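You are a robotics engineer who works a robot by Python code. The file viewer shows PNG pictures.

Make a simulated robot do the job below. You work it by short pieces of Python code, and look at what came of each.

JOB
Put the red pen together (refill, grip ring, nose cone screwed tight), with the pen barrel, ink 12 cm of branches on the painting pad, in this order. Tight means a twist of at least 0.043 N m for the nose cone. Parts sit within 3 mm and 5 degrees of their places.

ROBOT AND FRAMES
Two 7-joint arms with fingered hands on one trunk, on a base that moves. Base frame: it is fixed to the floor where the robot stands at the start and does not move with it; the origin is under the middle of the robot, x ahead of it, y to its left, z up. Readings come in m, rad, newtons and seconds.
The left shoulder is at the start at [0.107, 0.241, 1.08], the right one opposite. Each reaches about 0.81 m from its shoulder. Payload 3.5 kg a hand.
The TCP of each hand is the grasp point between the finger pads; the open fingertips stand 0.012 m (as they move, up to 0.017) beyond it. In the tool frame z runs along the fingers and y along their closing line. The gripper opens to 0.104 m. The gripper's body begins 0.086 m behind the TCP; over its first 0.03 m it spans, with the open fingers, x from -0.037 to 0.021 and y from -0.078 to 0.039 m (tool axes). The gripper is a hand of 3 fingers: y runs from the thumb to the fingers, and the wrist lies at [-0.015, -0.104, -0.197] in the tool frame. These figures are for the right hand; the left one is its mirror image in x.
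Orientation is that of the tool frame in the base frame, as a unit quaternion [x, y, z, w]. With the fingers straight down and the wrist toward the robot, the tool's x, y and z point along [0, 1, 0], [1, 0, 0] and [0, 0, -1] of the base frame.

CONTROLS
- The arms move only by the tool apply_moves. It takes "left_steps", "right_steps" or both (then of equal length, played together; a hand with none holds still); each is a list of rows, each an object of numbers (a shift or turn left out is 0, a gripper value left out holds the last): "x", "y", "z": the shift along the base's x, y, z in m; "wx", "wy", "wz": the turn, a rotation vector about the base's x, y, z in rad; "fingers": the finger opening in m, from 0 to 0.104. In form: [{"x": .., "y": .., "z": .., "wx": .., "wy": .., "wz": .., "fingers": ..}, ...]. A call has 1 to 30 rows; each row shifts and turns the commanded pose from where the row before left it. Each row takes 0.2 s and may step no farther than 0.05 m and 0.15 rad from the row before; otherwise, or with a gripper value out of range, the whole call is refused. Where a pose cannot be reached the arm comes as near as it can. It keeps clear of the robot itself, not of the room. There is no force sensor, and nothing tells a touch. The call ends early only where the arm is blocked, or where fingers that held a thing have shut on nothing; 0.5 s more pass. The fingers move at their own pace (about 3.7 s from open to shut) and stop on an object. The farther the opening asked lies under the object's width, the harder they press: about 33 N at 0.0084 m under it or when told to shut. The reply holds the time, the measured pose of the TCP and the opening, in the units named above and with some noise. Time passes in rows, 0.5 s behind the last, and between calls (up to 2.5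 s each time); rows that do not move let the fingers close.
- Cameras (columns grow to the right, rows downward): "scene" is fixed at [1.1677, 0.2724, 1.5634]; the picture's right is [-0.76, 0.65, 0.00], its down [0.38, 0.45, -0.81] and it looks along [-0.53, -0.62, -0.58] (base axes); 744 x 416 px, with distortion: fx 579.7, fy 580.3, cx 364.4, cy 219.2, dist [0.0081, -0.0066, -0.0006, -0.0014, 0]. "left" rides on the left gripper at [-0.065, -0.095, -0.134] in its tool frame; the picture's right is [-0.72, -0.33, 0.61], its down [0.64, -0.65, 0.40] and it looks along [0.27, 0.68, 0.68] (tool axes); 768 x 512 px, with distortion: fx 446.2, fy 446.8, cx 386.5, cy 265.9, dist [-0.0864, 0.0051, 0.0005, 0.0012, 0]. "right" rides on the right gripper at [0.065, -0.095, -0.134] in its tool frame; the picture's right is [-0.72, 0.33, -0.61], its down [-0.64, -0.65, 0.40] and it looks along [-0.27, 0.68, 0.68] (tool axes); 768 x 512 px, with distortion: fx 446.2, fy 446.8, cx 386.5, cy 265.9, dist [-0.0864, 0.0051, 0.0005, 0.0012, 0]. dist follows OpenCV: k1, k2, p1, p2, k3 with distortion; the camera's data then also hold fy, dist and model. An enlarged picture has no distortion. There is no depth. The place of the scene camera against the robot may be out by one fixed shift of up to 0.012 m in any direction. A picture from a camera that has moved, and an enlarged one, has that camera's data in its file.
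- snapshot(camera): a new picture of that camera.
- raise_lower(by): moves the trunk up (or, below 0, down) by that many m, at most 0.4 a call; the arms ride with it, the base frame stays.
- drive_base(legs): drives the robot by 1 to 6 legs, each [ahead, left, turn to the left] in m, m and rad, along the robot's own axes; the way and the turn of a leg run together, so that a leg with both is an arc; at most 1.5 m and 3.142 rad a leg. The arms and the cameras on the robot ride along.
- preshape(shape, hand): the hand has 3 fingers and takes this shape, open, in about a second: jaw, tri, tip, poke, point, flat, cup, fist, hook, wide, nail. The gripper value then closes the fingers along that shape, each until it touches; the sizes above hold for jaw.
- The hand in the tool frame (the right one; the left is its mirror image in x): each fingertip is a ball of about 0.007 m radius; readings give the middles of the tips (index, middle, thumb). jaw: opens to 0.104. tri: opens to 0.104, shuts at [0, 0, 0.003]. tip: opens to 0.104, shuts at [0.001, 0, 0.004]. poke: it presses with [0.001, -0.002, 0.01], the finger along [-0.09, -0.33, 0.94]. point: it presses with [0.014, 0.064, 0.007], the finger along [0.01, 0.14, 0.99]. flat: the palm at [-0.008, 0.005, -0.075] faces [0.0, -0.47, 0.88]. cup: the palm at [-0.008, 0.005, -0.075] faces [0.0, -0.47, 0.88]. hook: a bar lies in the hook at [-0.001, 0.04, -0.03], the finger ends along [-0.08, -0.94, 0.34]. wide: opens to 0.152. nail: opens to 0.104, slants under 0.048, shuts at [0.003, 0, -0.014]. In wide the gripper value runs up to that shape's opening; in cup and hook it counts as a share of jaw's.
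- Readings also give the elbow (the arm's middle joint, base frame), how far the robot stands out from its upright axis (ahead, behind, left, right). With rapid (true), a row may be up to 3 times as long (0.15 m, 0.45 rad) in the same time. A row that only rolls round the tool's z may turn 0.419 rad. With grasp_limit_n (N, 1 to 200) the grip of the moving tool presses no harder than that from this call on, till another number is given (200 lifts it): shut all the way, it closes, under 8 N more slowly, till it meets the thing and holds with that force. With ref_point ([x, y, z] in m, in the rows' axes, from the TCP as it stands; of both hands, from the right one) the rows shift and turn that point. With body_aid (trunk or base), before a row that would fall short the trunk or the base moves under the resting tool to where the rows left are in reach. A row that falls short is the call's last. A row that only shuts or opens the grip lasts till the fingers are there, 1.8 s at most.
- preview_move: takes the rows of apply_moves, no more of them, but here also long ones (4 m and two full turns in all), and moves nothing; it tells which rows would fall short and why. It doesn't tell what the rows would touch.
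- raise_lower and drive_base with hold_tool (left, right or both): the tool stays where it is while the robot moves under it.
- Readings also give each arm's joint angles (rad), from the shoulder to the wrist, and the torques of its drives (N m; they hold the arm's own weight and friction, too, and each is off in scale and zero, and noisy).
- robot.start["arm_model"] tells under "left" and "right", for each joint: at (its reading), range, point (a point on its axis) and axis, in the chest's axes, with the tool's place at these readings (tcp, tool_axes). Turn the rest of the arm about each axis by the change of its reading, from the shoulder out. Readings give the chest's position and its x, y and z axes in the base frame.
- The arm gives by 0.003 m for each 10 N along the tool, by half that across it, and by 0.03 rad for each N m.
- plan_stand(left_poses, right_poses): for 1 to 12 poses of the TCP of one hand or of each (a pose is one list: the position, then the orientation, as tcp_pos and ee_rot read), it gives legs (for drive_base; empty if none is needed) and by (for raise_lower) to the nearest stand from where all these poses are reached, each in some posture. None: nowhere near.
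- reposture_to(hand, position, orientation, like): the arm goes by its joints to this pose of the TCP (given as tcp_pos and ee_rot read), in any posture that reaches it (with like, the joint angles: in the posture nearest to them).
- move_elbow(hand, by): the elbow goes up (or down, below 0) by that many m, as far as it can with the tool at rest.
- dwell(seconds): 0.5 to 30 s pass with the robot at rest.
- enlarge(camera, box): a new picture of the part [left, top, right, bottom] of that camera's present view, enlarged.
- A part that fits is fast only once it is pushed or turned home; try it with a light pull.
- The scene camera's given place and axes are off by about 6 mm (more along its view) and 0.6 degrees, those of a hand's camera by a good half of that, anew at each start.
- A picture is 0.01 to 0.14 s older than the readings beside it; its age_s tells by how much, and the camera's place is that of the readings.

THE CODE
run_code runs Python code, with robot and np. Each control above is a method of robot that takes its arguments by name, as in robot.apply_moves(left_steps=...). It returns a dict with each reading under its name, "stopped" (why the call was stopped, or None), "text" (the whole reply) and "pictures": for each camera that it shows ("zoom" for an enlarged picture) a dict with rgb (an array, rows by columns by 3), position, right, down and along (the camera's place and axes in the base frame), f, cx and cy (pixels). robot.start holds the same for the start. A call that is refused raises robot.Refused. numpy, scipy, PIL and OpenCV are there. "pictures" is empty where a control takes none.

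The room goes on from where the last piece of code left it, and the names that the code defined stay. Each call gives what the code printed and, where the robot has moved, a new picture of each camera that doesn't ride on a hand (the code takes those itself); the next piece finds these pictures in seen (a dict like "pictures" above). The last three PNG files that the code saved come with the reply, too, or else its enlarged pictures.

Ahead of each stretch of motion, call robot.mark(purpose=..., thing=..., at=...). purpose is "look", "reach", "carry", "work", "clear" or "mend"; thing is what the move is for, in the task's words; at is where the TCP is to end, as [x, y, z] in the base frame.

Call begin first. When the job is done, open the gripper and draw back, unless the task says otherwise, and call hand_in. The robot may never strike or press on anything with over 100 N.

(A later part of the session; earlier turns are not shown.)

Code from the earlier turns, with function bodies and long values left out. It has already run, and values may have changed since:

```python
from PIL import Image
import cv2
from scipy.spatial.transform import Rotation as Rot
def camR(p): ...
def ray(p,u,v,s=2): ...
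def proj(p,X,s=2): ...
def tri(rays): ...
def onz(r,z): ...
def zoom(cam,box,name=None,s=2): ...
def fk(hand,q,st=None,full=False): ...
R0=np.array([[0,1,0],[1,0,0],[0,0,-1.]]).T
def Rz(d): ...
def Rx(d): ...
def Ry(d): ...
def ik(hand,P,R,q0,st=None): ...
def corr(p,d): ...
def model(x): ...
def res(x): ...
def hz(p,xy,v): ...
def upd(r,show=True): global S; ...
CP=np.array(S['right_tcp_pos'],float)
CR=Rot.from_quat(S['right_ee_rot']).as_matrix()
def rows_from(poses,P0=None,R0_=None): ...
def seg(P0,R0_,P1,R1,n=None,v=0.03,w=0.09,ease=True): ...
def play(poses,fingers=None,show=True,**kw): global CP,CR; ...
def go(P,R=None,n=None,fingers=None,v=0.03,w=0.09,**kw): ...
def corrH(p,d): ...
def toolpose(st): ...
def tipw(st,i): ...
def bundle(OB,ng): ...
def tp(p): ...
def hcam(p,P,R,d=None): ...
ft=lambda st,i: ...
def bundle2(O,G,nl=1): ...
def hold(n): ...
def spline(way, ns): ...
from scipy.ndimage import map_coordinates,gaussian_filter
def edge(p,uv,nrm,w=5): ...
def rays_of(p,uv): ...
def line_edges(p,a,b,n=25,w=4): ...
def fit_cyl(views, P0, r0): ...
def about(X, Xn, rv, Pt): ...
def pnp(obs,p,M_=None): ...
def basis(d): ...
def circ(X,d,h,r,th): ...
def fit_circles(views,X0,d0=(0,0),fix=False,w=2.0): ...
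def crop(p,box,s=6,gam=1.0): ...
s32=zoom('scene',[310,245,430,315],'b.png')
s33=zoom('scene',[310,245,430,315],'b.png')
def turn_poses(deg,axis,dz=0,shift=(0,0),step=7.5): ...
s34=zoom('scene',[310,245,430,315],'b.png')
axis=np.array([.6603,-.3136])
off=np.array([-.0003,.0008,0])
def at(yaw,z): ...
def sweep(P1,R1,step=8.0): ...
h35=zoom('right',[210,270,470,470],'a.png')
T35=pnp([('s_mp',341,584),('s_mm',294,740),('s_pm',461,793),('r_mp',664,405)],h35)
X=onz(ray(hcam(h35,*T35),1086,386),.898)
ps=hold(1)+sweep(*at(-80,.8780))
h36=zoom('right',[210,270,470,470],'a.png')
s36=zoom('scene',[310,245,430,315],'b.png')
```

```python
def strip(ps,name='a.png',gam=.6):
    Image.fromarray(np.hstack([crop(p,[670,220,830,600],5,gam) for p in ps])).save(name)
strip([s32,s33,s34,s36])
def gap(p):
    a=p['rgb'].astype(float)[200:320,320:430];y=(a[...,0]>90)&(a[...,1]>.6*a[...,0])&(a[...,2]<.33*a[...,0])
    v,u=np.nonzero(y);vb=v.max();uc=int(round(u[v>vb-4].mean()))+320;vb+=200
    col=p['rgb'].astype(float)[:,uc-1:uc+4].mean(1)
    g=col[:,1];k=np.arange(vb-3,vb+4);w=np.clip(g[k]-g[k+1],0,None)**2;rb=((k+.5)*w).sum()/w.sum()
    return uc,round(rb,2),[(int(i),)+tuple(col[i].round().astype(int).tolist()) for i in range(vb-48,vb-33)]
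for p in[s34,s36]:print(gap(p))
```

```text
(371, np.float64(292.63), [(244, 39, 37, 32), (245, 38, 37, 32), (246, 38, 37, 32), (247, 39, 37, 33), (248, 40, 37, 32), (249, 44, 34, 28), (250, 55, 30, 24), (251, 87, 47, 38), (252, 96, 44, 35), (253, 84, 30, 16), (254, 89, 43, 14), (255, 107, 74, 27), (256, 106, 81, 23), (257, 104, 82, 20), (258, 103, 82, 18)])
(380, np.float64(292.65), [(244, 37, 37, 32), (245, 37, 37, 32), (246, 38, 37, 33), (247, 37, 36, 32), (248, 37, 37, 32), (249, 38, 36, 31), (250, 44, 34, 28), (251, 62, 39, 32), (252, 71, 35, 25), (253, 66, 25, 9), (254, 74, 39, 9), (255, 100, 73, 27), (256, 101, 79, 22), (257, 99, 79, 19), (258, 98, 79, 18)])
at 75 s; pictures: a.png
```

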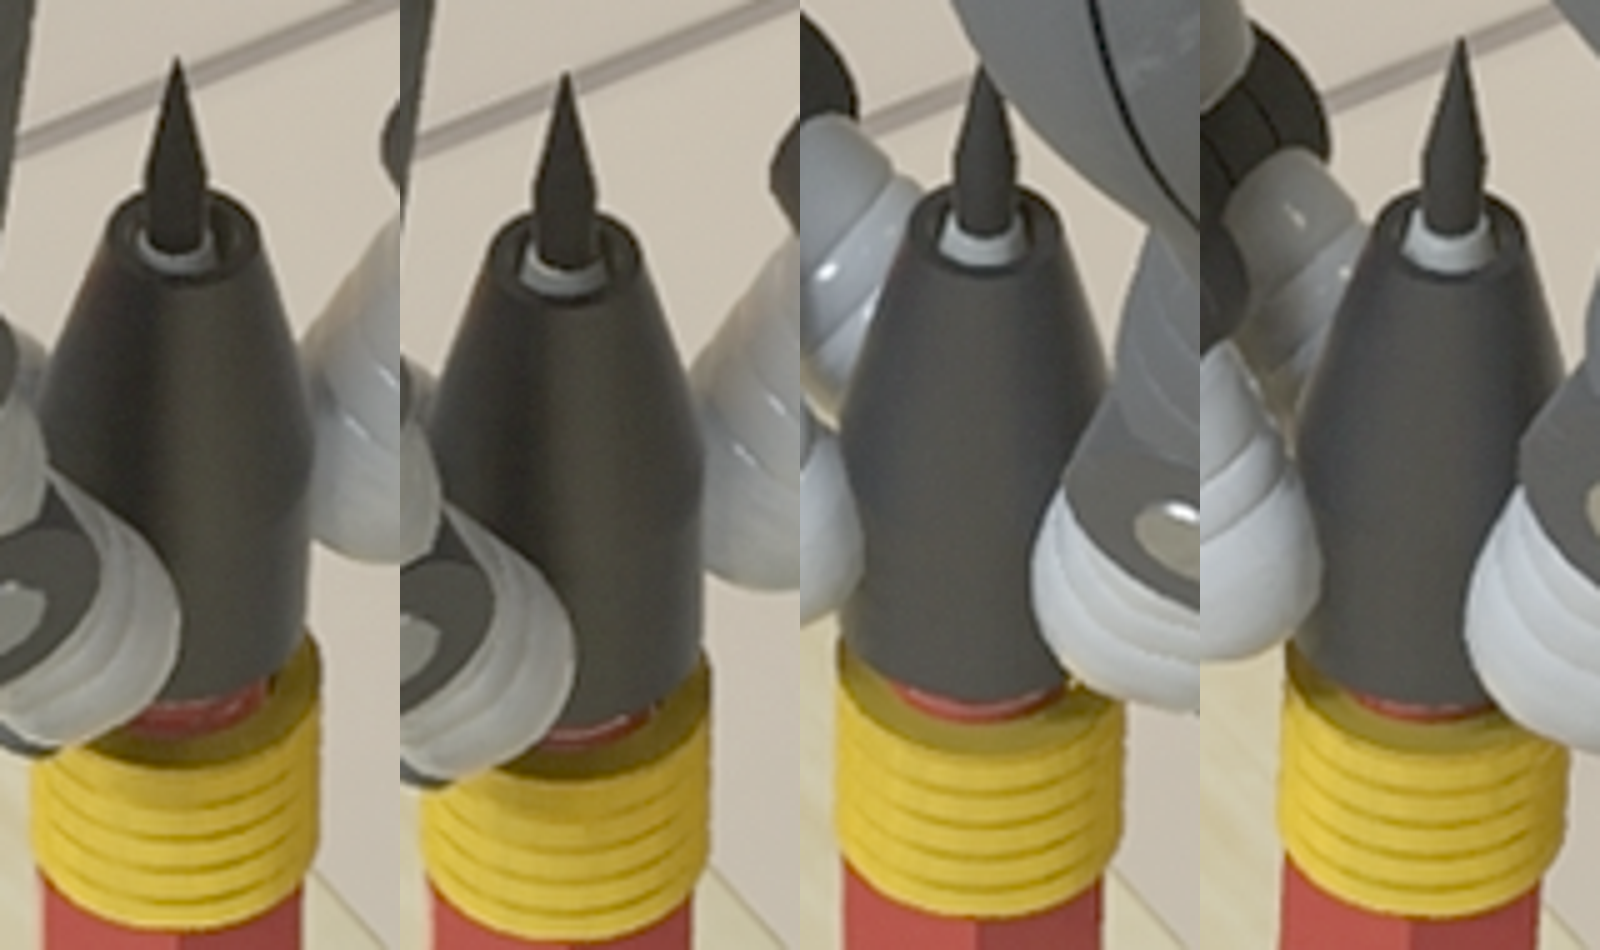

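```python
axis=np.array([.6610,-.3142]);off=np.array([-.0002,-.0002,0])
def back(yaw,z):
    P1,R1=at(yaw,z);rv=Rot.from_matrix(R1@CR.T).as_rotvec()
    w=np.array([.25,.55,.85]+[1]*8+[.85,.55,.25]);ts=np.cumsum(w)/w.sum()
    return [(CP+(P1-CP)*min(1,(i+1)/2),Rot.from_rotvec(rv*t).as_matrix()@CR) for i,t in enumerate(ts)]
SP=[s36];HP=[h36];HO=[h35]
def stroke(z,y0=68,y1=-82,N=6,dz=-.0014):
    r=play(hold(1)+back(y0,z),fingers=0.024,show=False)
    if r['stopped']:return r
    HO.append(zoom('right',[210,270,470,470],'c.png'))
    r=play(hold(1)+sweep(*at(y1,z+dz)),fingers=0.0,grasp_limit_n=N)
    HP.append(zoom('right',[210,270,470,470]));SP.append(zoom('scene',[310,245,430,315],'b.png'));strip(SP[-4:]);return r
r=stroke(.8795)
```

```text
t 84.7 stopped None tcp [0.6595, -0.3141, 0.8783] err mm [-1.7  0.3  0.2] rot err deg [0.11 0.12 0.02]
 open 0.0069 tips [[0.0091, 0.0093, 0.0036], [-0.0089, 0.0124, 0.0043], [-0.0008, -0.0128, 0.0029]]
 q [1.576, 0.428, -1.1, 1.114, 0.56, -2.016, 1.801] tq [11.07, 0.54, 3.44, 1.58, -0.39, -0.16, 0.01] base [-0.0021, 0.0014, -0.001] chest [0.087, 0.0002, 1.0847]
at 85 s; pictures: scene, c.png, b.png, a.png
```

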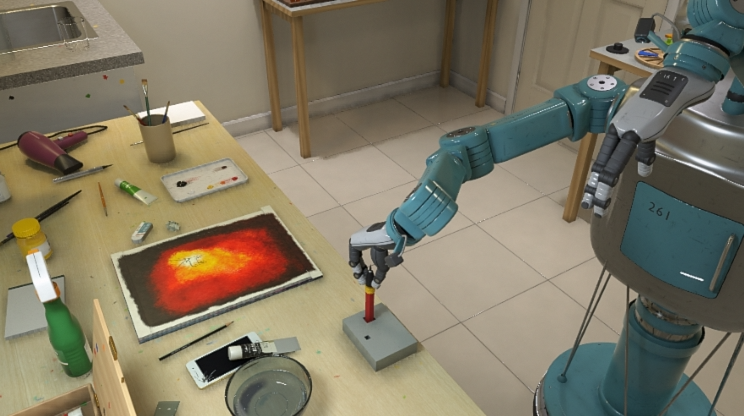

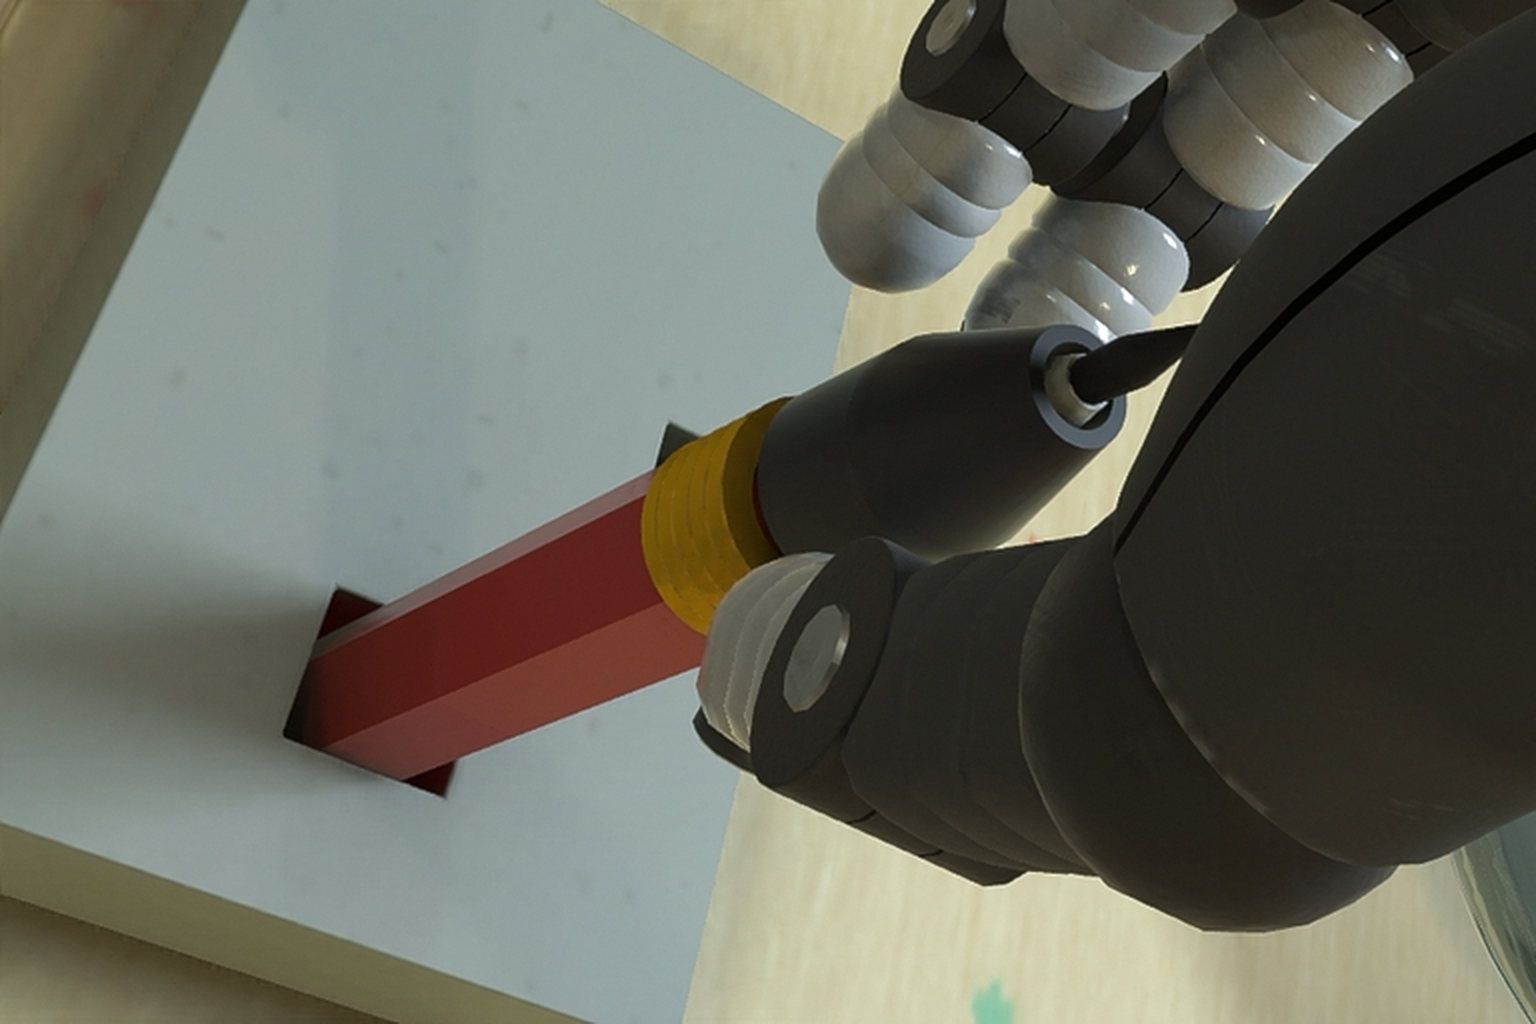

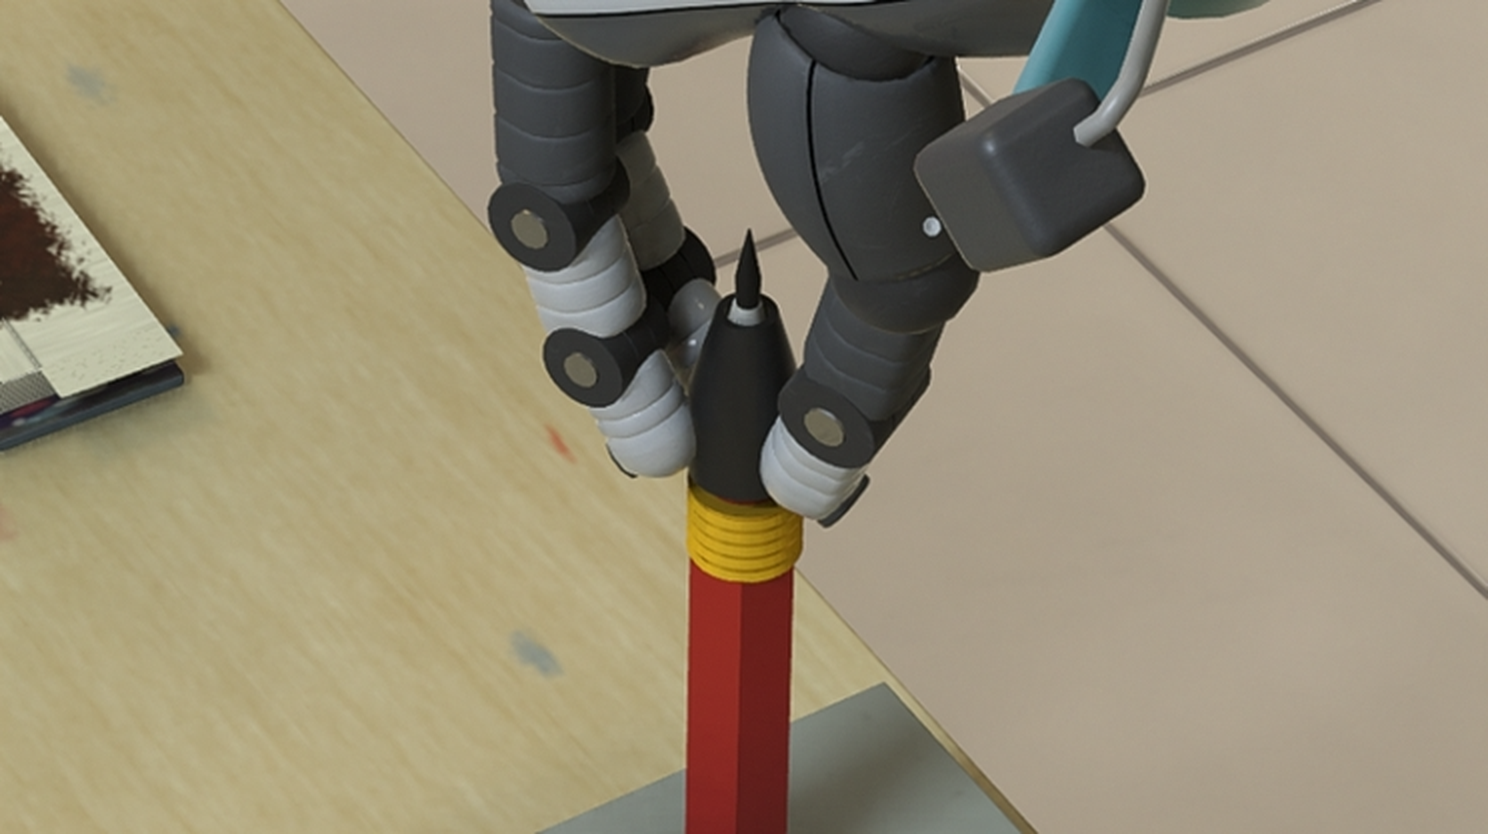

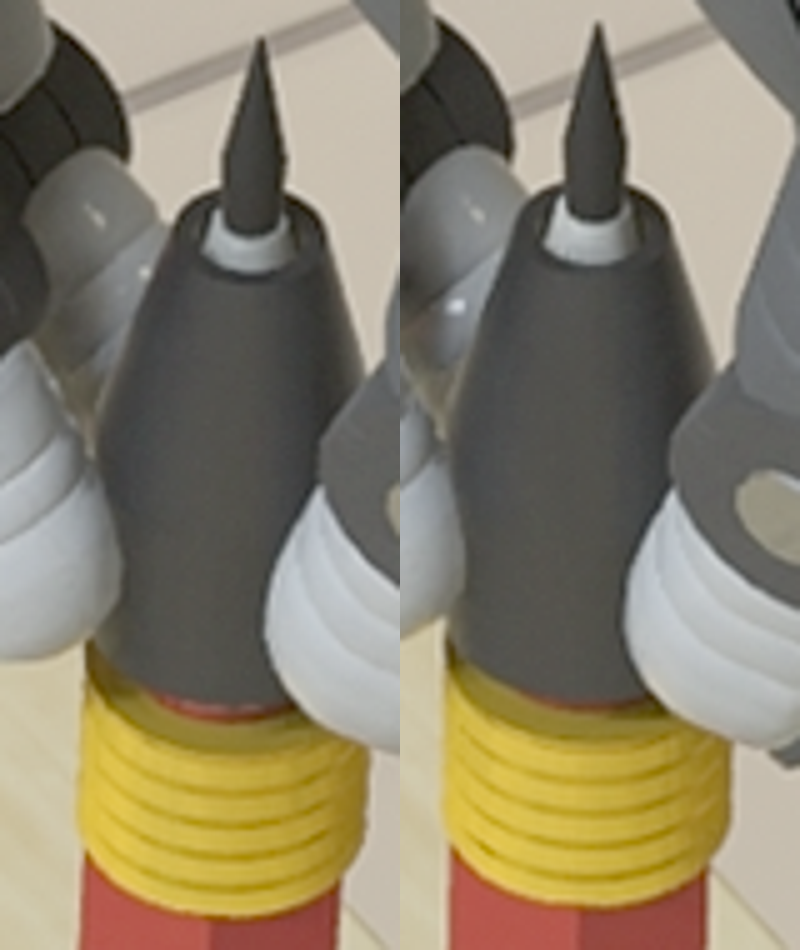

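```python
ZB=[330,305,458,390]
HZ=[zoom('right',ZB)]
def band(p):
    a=gaussian_filter(p['rgb'].astype(float).mean(2),.8)
    return a
def stroke(z,y0=68,y1=-82,N=6,dz=-.0014):
    r=play(hold(1)+back(y0,z),fingers=0.024,show=False)
    if r['stopped']:return r
    HO.append(zoom('right',ZB))
    r=play(hold(1)+sweep(*at(y1,z+dz)),fingers=0.0,grasp_limit_n=N)
    HZ.append(zoom('right',ZB));SP.append(zoom('scene',[310,245,430,315]));strip(SP[-4:])
    zoom('scene',[310,260,450,380],'b.png')
    Image.fromarray(np.hstack([crop(p,[640,380,1040,780],2,.7) for p in HZ[-4:]])).save('c.png');return r
axis=np.array([.6615,-.3138])
r=stroke(.8790)
```

```text
t 94.8 stopped None tcp [0.6593, -0.3119, 0.8776] err mm [-2.4  2.1  0. ] rot err deg [ 0.01 -0.11  0.02]
 open 0.0104 tips [[0.0087, 0.0098, 0.0042], [-0.009, 0.0127, 0.0039], [0.0001, -0.0141, 0.0031]]
 q [1.583, 0.429, -1.119, 1.115, 0.578, -2.011, 1.815] tq [10.46, -0.4, 3.36, 2.12, -0.23, -0.07, 0.01] base [-0.0021, 0.0014, -0.001] chest [0.087, -0.0, 1.0847]
at 95 s; pictures: scene, a.png, b.png, c.png
```

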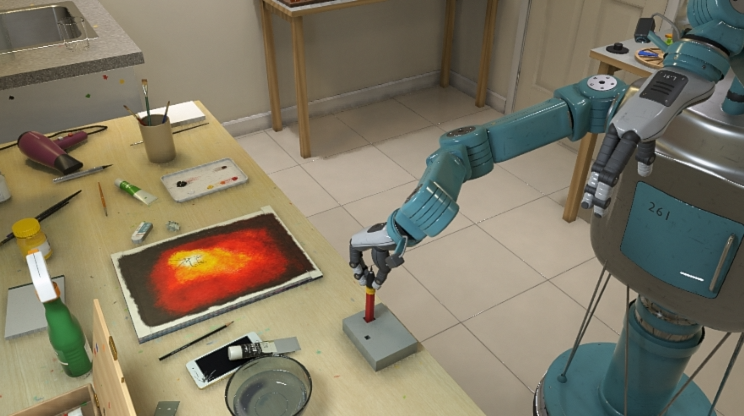

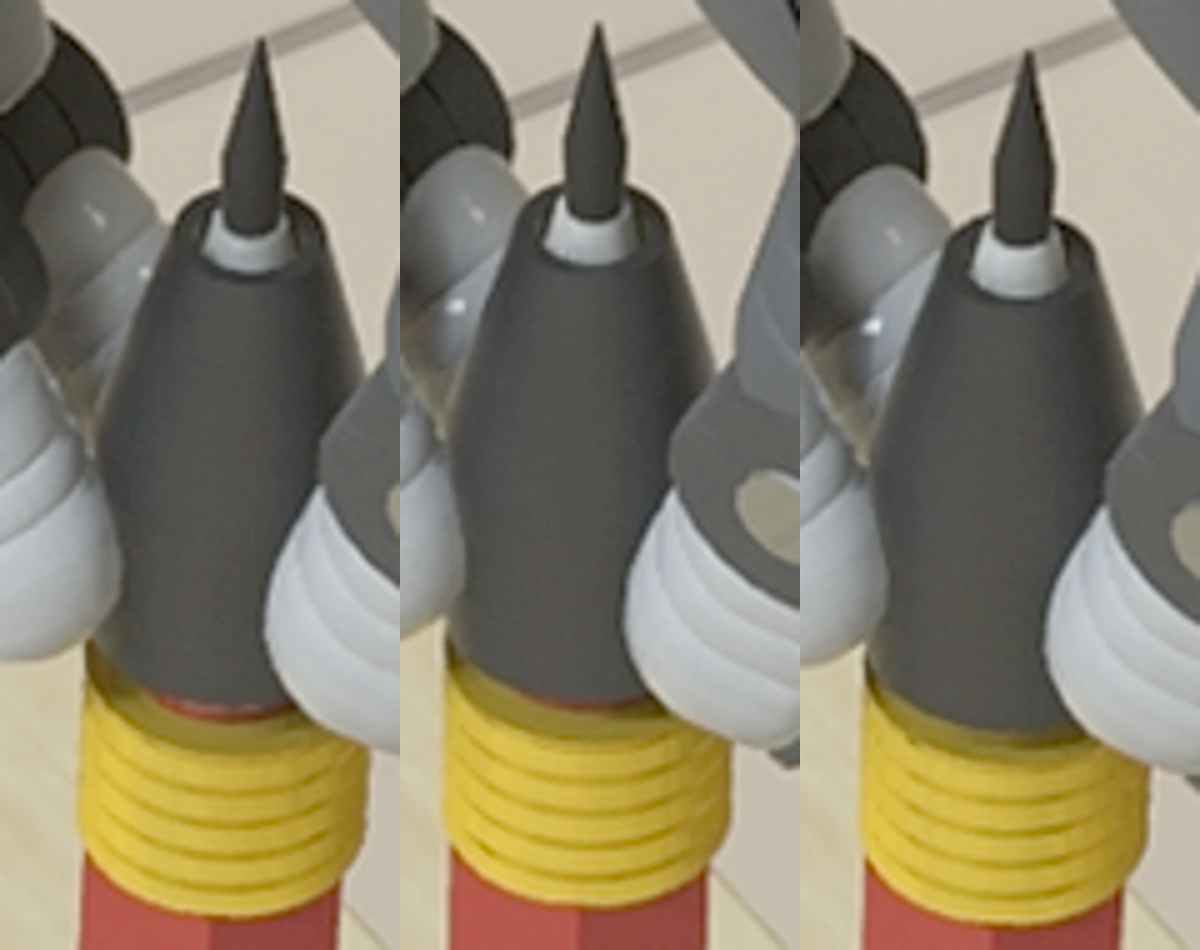

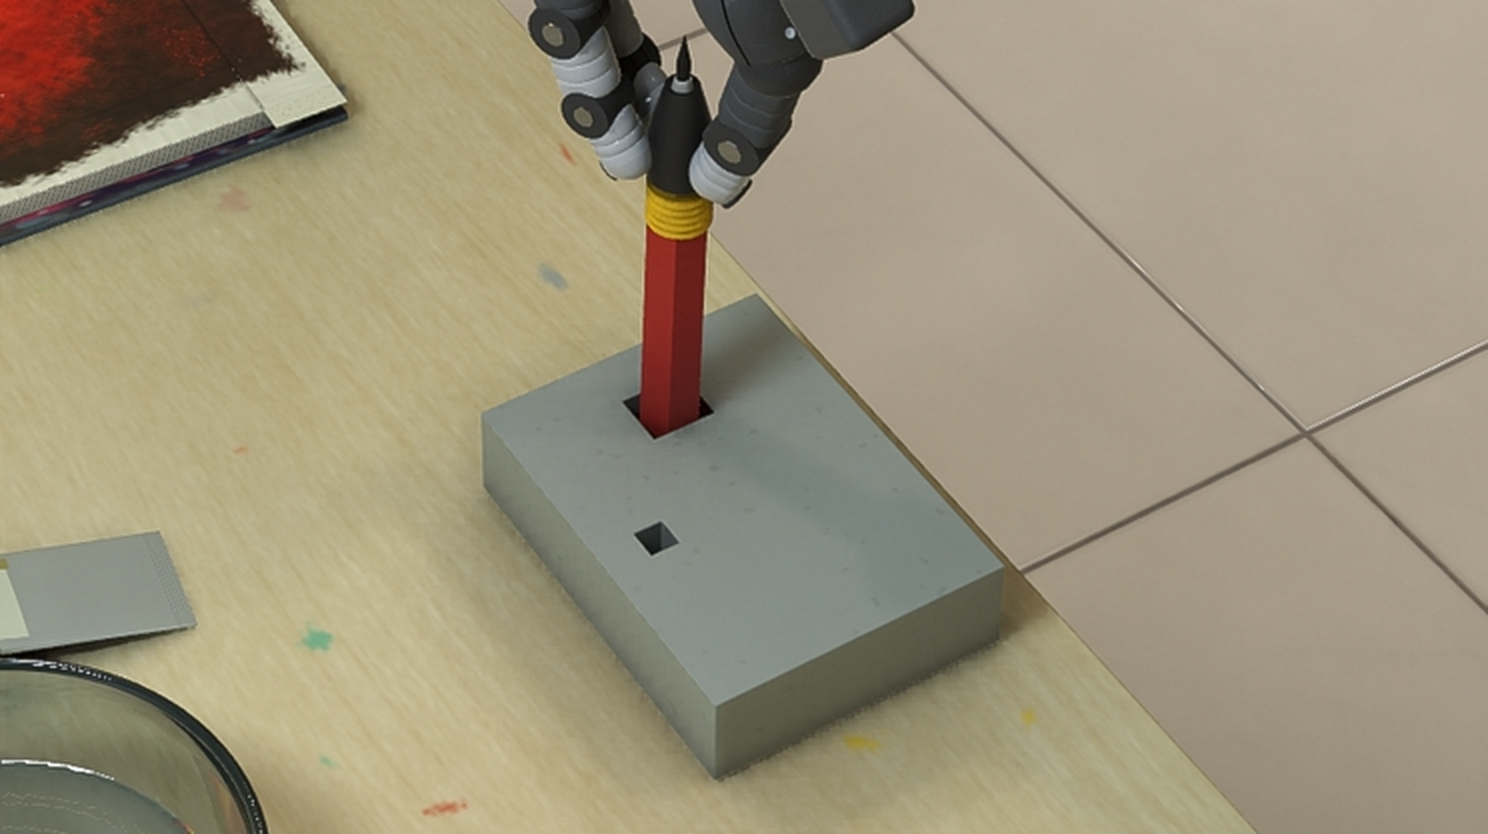

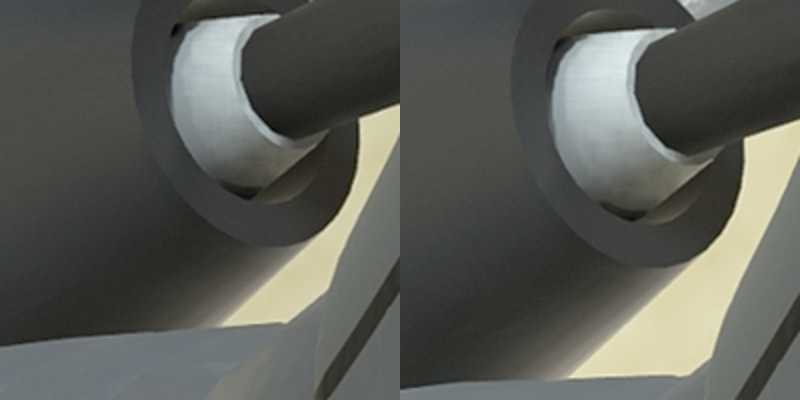

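```python
def stroke(z,y0=68,y1=-82,N=6,dz=-.0014):
    r=play(hold(1)+back(y0,z),fingers=0.024,show=False)
    if r['stopped']:return r
    HO.append(zoom('right',ZB))
    P1,R1=at(y1,z+dz)
    r=play(hold(1)+sweep(P1+np.array([.0008,-.0010,0])*(y0-y1)/150,R1),fingers=0.0,grasp_limit_n=N)
    shots();return r
def shots():
    HZ.append(zoom('right',ZB));SP.append(zoom('scene',[310,245,430,315]));strip(SP[-4:])
    zoom('scene',[310,260,450,380],'b.png')
    Image.fromarray(np.hstack([crop(p,[640,320,1040,720],2,.7) for p in HZ[-4:]])).save('c.png')
axis=np.array([.6612,-.3140])
r=stroke(.8783)
```

```text
t 104.6 stopped None tcp [0.6604, -0.312, 0.8764] err mm [-1.8  3.2 -0.5] rot err deg [ 0.24 -0.1   0.15]
 open 0.0087 tips [[0.0092, 0.0103, 0.0041], [-0.0089, 0.0119, 0.0036], [-0.0003, -0.0134, 0.0035]]
 q [1.595, 0.438, -1.15, 1.108, 0.607, -1.993, 1.824] tq [10.63, 0.76, 3.58, 1.2, -0.38, -0.15, -0.03] base [-0.0021, 0.0014, -0.001] chest [0.0881, -0.0004, 1.0852]
at 105 s; pictures: scene, a.png, b.png, c.png
```

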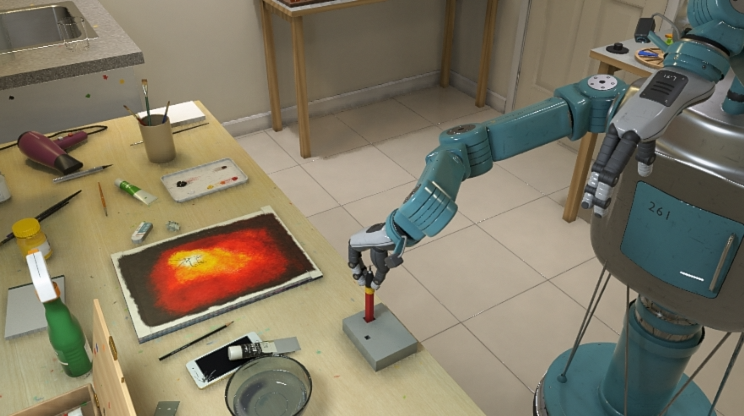

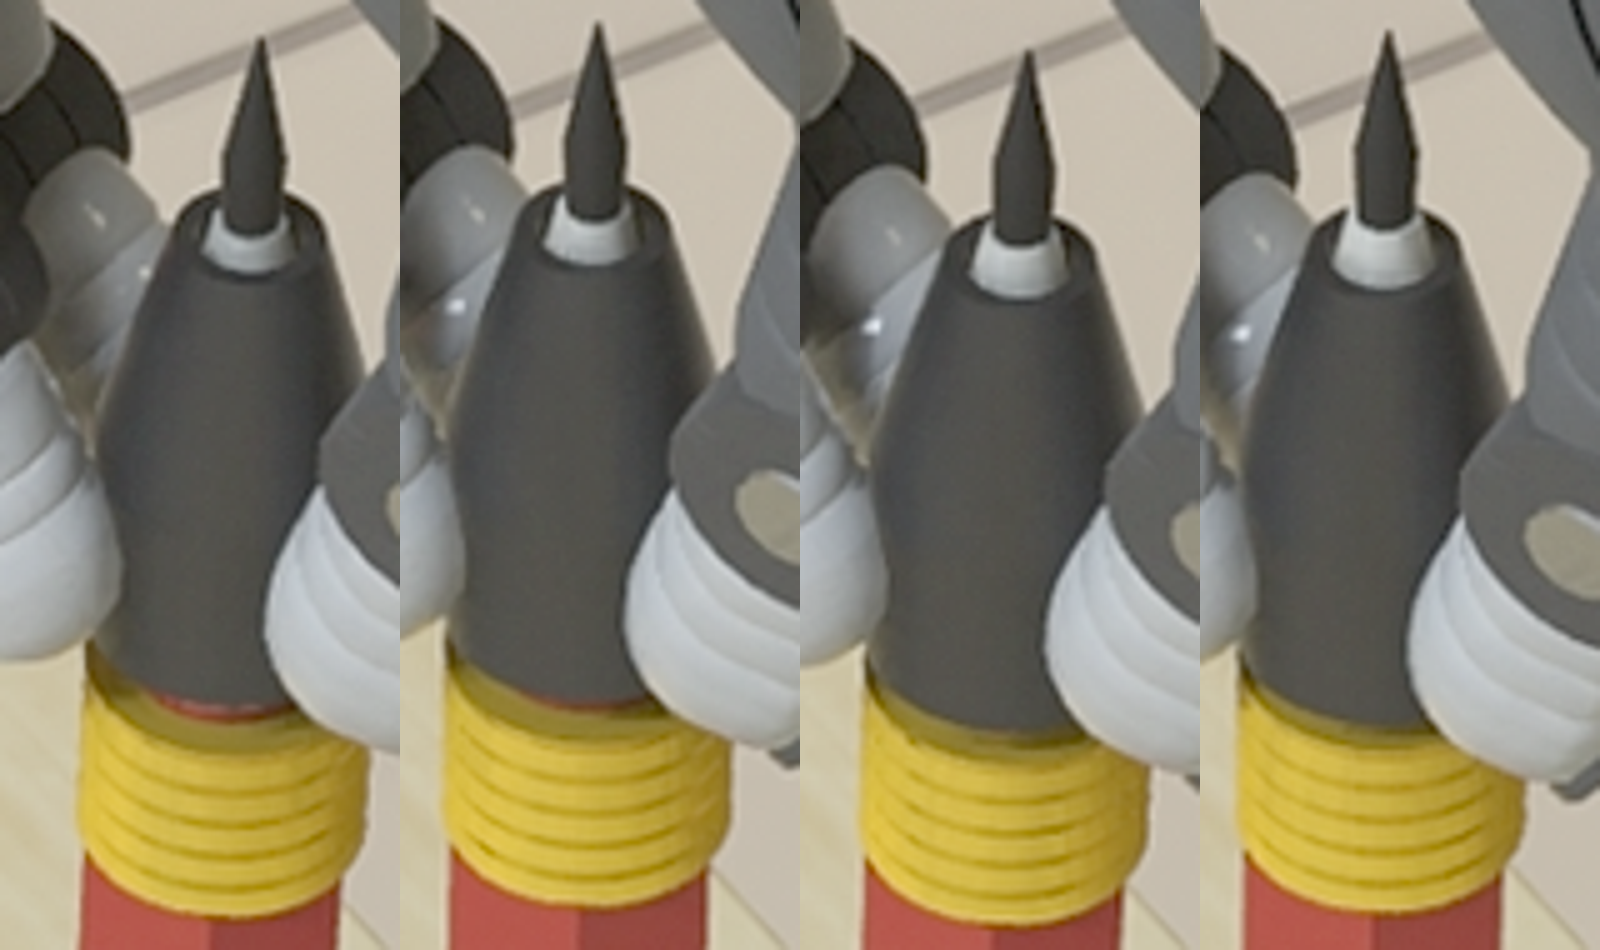

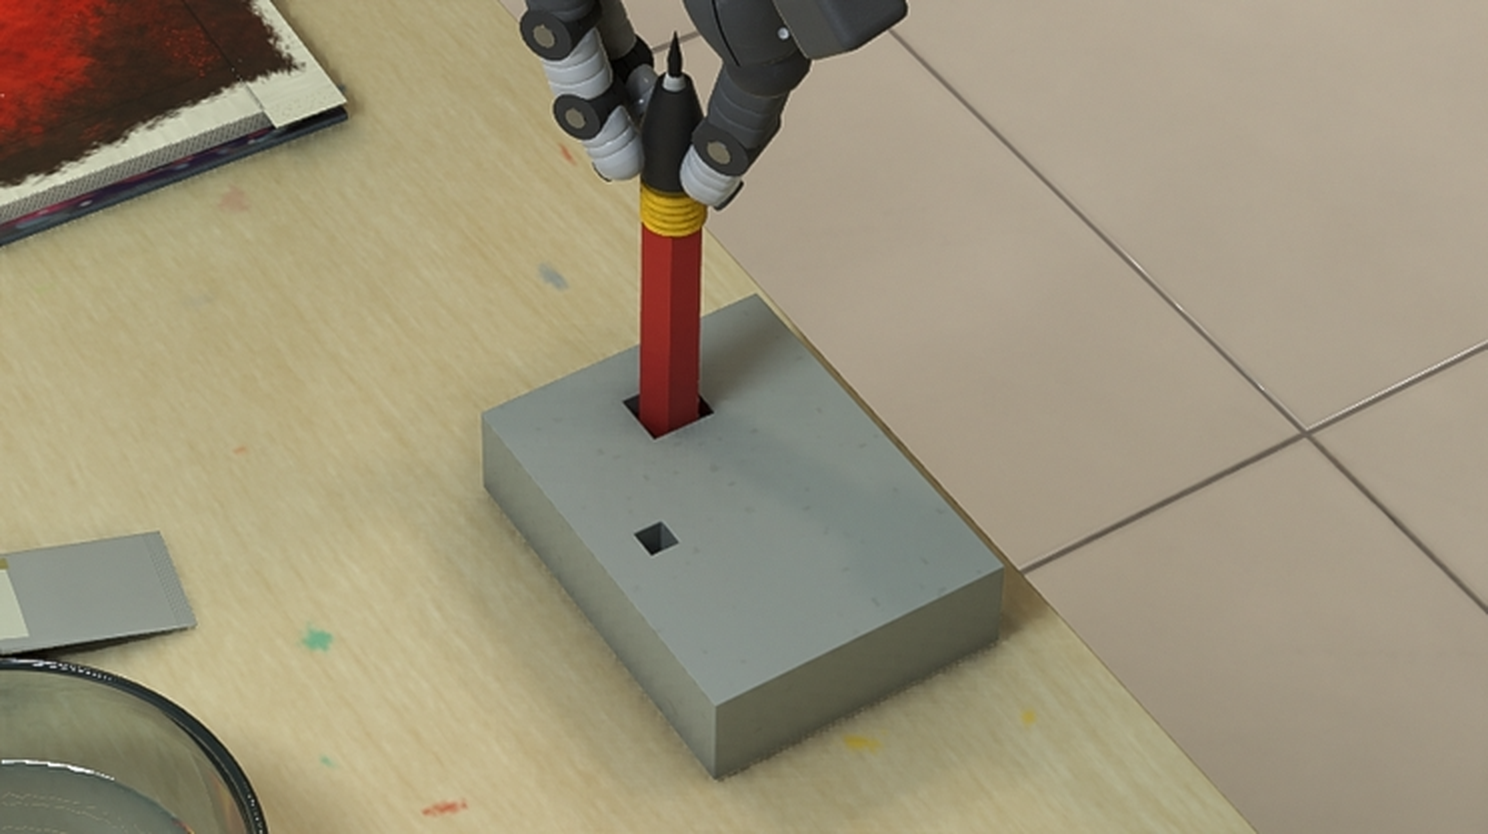

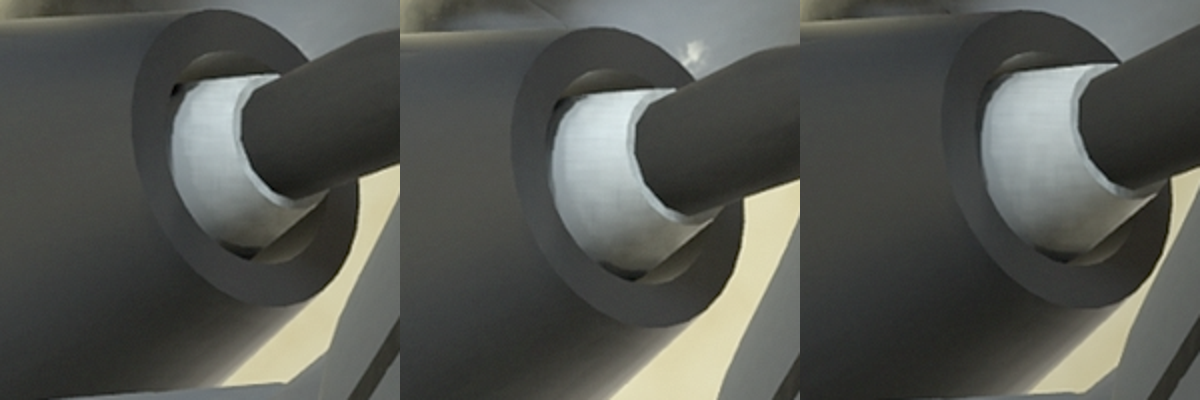

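```python
ref_block=zoom('scene',[330,310,450,380])
def block_moved():
    p=zoom('scene',[330,310,450,380]);out=[]
    for (u,v) in[(289,307),(535,190)]:
        a=ref_block['rgb'][v-30:v+70,u-50:u+50].astype(np.float32).mean(2);b=p['rgb'][v-30:v+70,u-50:u+50].astype(np.float32).mean(2)
        m=cv2.matchTemplate(b,a[15:-15,15:-15],cv2.TM_CCOEFF_NORMED);out.append(np.array(cv2.minMaxLoc(m)[3])-15)
    return np.array(out).ravel()
z=.8778
r=play(hold(1)+back(68,z),fingers=0.024,show=False);HO.append(zoom('right',ZB))
for i,y in enumerate([18,-32,-82]):
    t=(68-y)/150;P1,R1=at(y,z-.0014*t)
    r=play((hold(1) if i==0 else [])+sweep(P1+np.array([.0008,-.0010,0])*t,R1),fingers=0.0 if i==0 else None)
    shots();bm=block_moved();print('block',bm)
    if abs(bm).max()>2 or r['stopped']:break
```

```text
t 112.1 stopped None tcp [0.6602, -0.3108, 0.8765] err mm [-1.4  3.3 -0.8] rot err deg [-0.11 -0.35  0.14]
 open 0.0063 tips [[0.0084, 0.0111, 0.0037], [-0.0078, 0.0127, 0.0044], [-0.0012, -0.0111, 0.0031]]
 q [1.524, 0.906, -1.138, 1.447, 1.248, -1.101, 0.183] tq [8.56, 2.92, 4.44, 1.25, -0.12, 0.24, 0.03] base [-0.0021, 0.0014, -0.001] chest [0.0882, -0.0005, 1.0848]
block [0 0 0 0]
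t 114.3 stopped None tcp [0.661, -0.3129, 0.876] err mm [-1.   1.7 -0.9] rot err deg [ 0.07 -0.36  0.25]
 open 0.008 tips [[0.0079, 0.0104, 0.003], [-0.0096, 0.0115, 0.0044], [0.0, -0.013, 0.0029]]
 q [1.562, 0.771, -1.21, 1.539, 0.763, -1.531, 1.232] tq [9.23, 1.46, 4.74, 0.56, -0.36, 0.05, -0.08] base [-0.0021, 0.0014, -0.001] chest [0.0876, -0.0007, 1.085]
block [0 0 0 0]
t 116.5 stopped None tcp [0.6611, -0.3129, 0.8757] err mm [-1.1  2.3 -0.7] rot err deg [-0.13  0.22  0.14]
 open 0.0074 tips [[0.0087, 0.0105, 0.0039], [-0.0091, 0.0131, 0.0041], [-0.0002, -0.0117, 0.0036]]
 q [1.616, 0.436, -1.194, 1.093, 0.642, -1.979, 1.84] tq [10.47, 1.57, 3.69, 0.75, -0.36, -0.04, -0.09] base [-0.0021, 0.0014, -0.001] chest [0.089, 0.0009, 1.0853]
block [0 0 0 0]
at 117 s; pictures: scene, a.png, b.png, c.png
```

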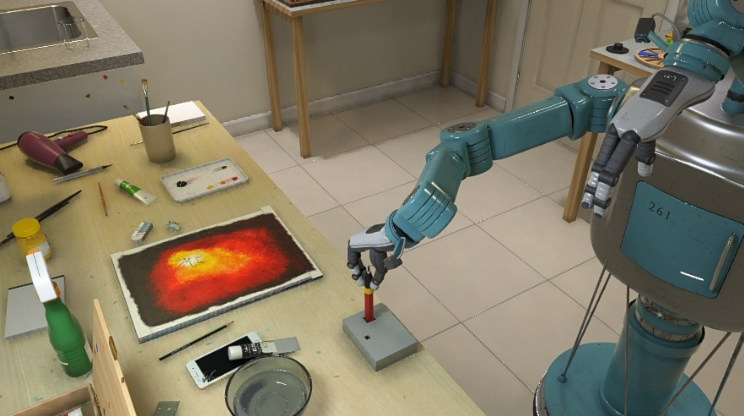

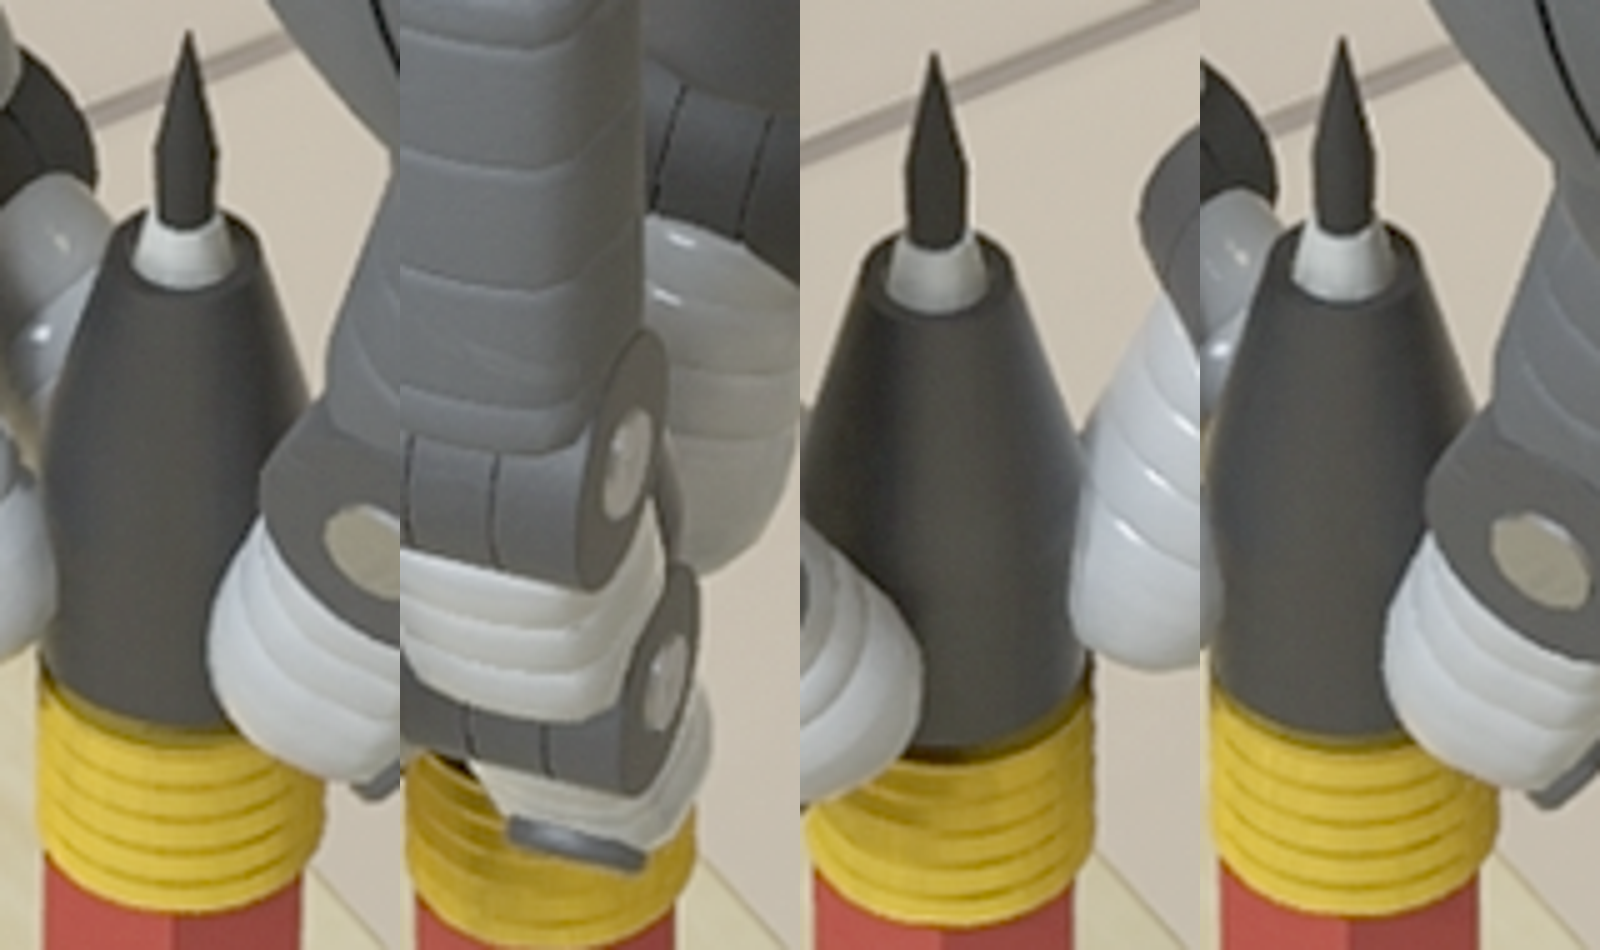

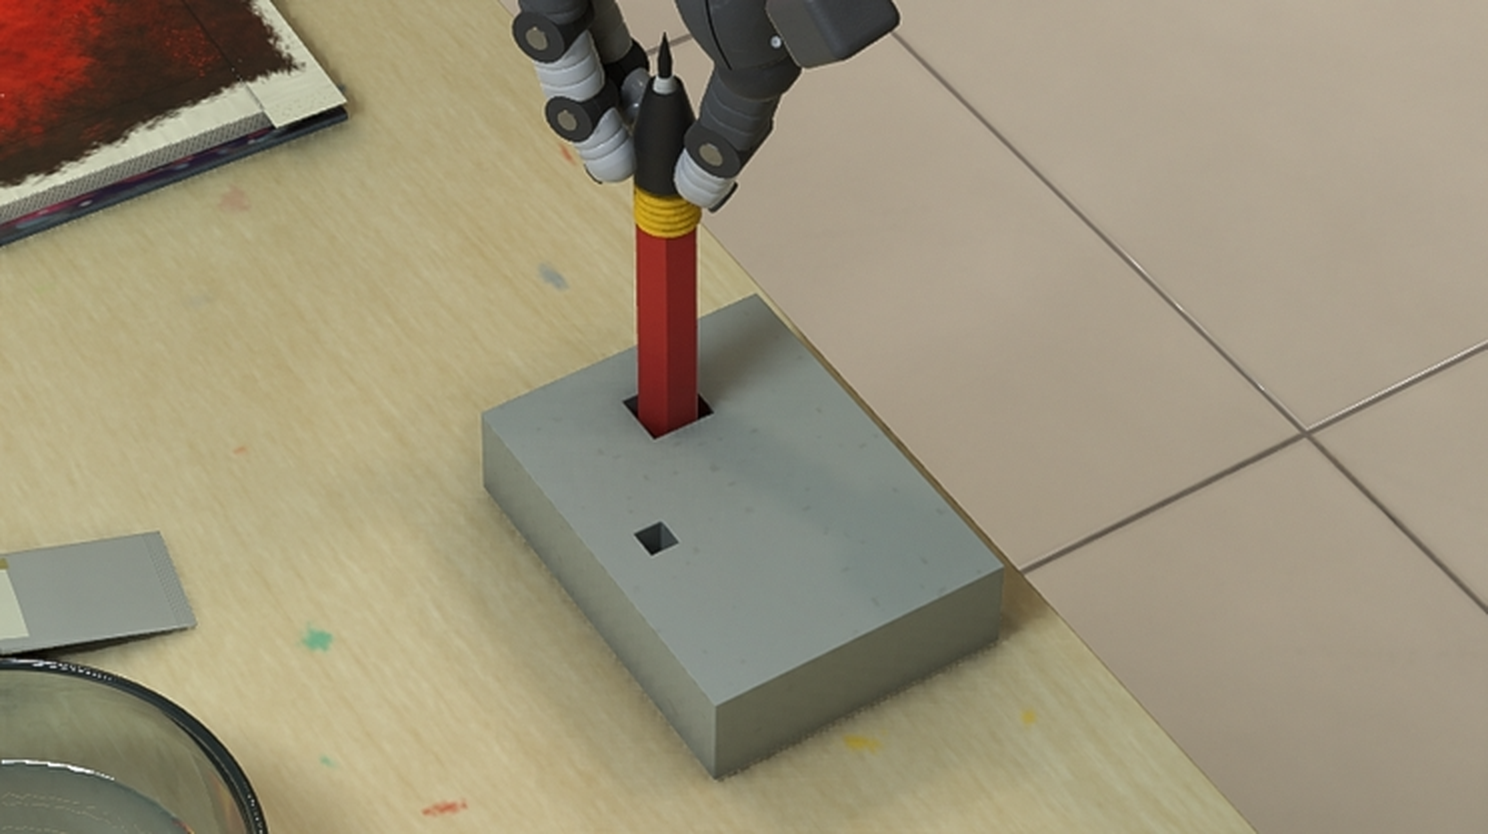

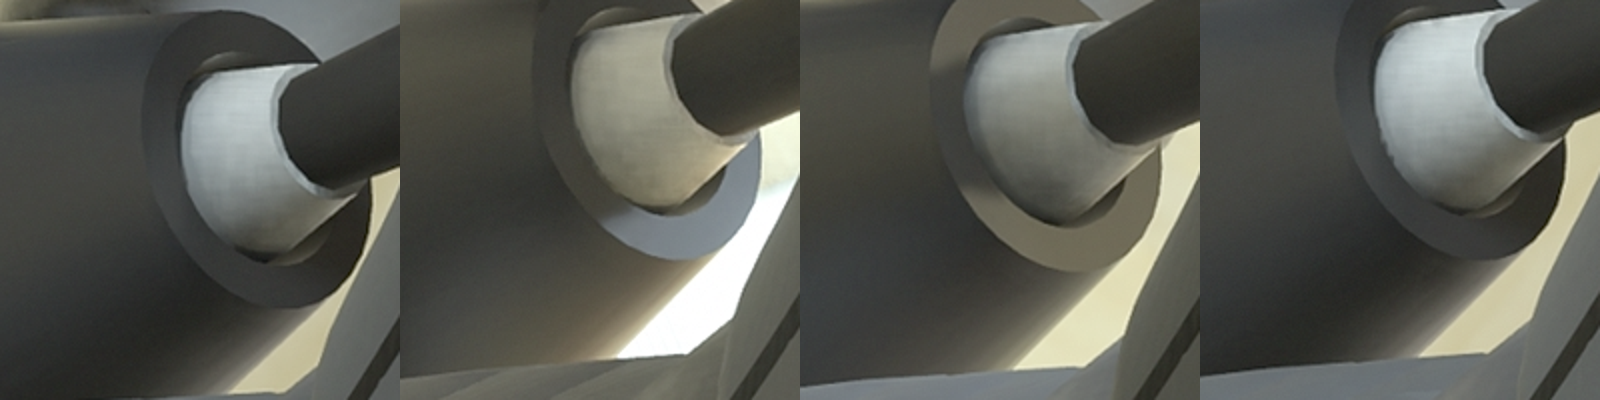

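```python
def advance(p):
    # width of the white band along the pen's axis: cone's hole edge to nib's foot, both as extreme points along the axis direction
    a=gaussian_filter(p['rgb'].astype(float).mean(2),.6)
    ang=np.radians(-22);e1=np.array([np.cos(ang),np.sin(ang)]);e2=np.array([-e1[1],e1[0]])
    sub=a[165:300,385:480];thr=(np.percentile(sub,20)+np.percentile(sub,92))/2
    n,lab,st,ce=cv2.connectedComponentsWithStats((sub>thr).astype(np.uint8));k=1+np.argmax(st[1:,4]);c=ce[k]+[385,165]
    s=np.arange(-75,60,.1);ts=np.arange(-22,23,1.);L=[];Rr=[];O=[]
    for t in ts:
        q=c+s[:,None]*e1+t*e2;v=np.log(map_coordinates(a,[q[:,1],q[:,0]],order=3,prefilter=False)+5);g=np.gradient(v)
        m=(s>-42)&(s<-8);L.append(s[m][np.argmax(g[m])]);m=(s>5)&(s<50);Rr.append(s[m][np.argmin(g[m])])
    def ext(y,w):
        y=np.array(y);t0=ts[np.argmin(gaussian_filter(y,4))];m=abs(ts-t0)<w;co=np.polyfit(ts[m],y[m],2);return co[2]-co[1]**2/4/co[0]
    return round(2*(ext(Rr,14)-ext(L,22)),1)
print([advance(p) for p in HZ]);print([advance(p) for p in HO[2:]])
Image.fromarray(np.hstack([crop(p,[640,280,1040,720],2,.7) for p in HO[2:]])).save('c.png')
```

```text
[np.float64(78.4), np.float64(92.8), np.float64(110.2), np.float64(106.8), np.float64(113.4), np.float64(118.6)]
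[np.float64(168.8), np.float64(128.0), np.float64(98.4)]
at 117 s; pictures: c.png
```

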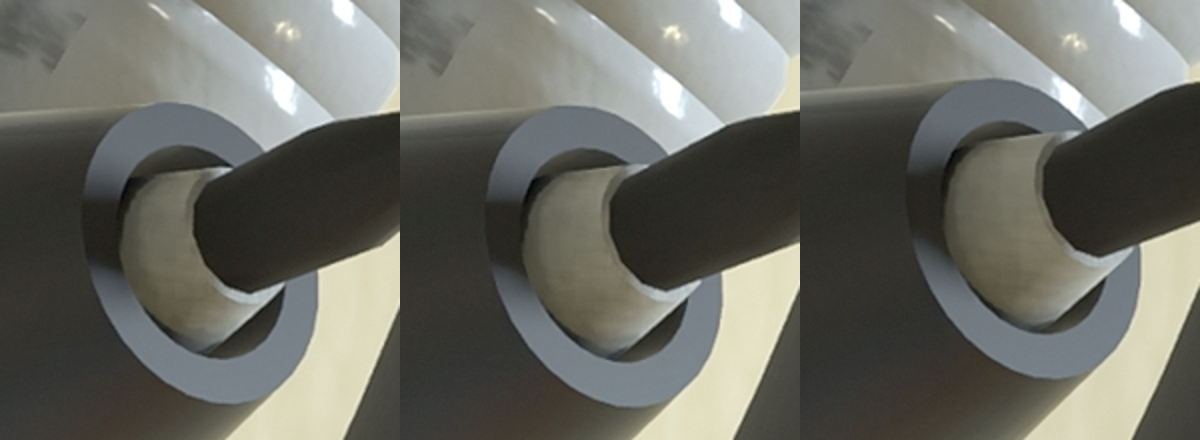

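```python
z=.8775
r=play(hold(1)+back(68,z),fingers=0.024);HO.append(zoom('right',ZB))
Image.fromarray(np.hstack([crop(p,[700,330,980,700],3,.7) for p in HO[2:]])).save('c.png')
zoom('right',[210,270,470,470],'b.png')
```

```text
t 121.1 stopped None tcp [0.6584, -0.3114, 0.8756] err mm [-2.7  2.3 -1.9] rot err deg [ 0.16 -0.38  0.1 ]
 open 0.0251 tips [[0.0083, 0.0194, 0.0033], [-0.0084, 0.0199, 0.0038], [0.0001, -0.0211, 0.0031]]
 q [1.585, 0.665, -1.009, 0.819, 1.73, -1.442, -1.114] tq [11.37, 1.16, 3.53, 1.88, 0.49, 0.08, 0.02] base [-0.0021, 0.0014, -0.001] chest [0.0889, 0.0005, 1.0855]
at 121 s; pictures: scene, c.png, b.png
```

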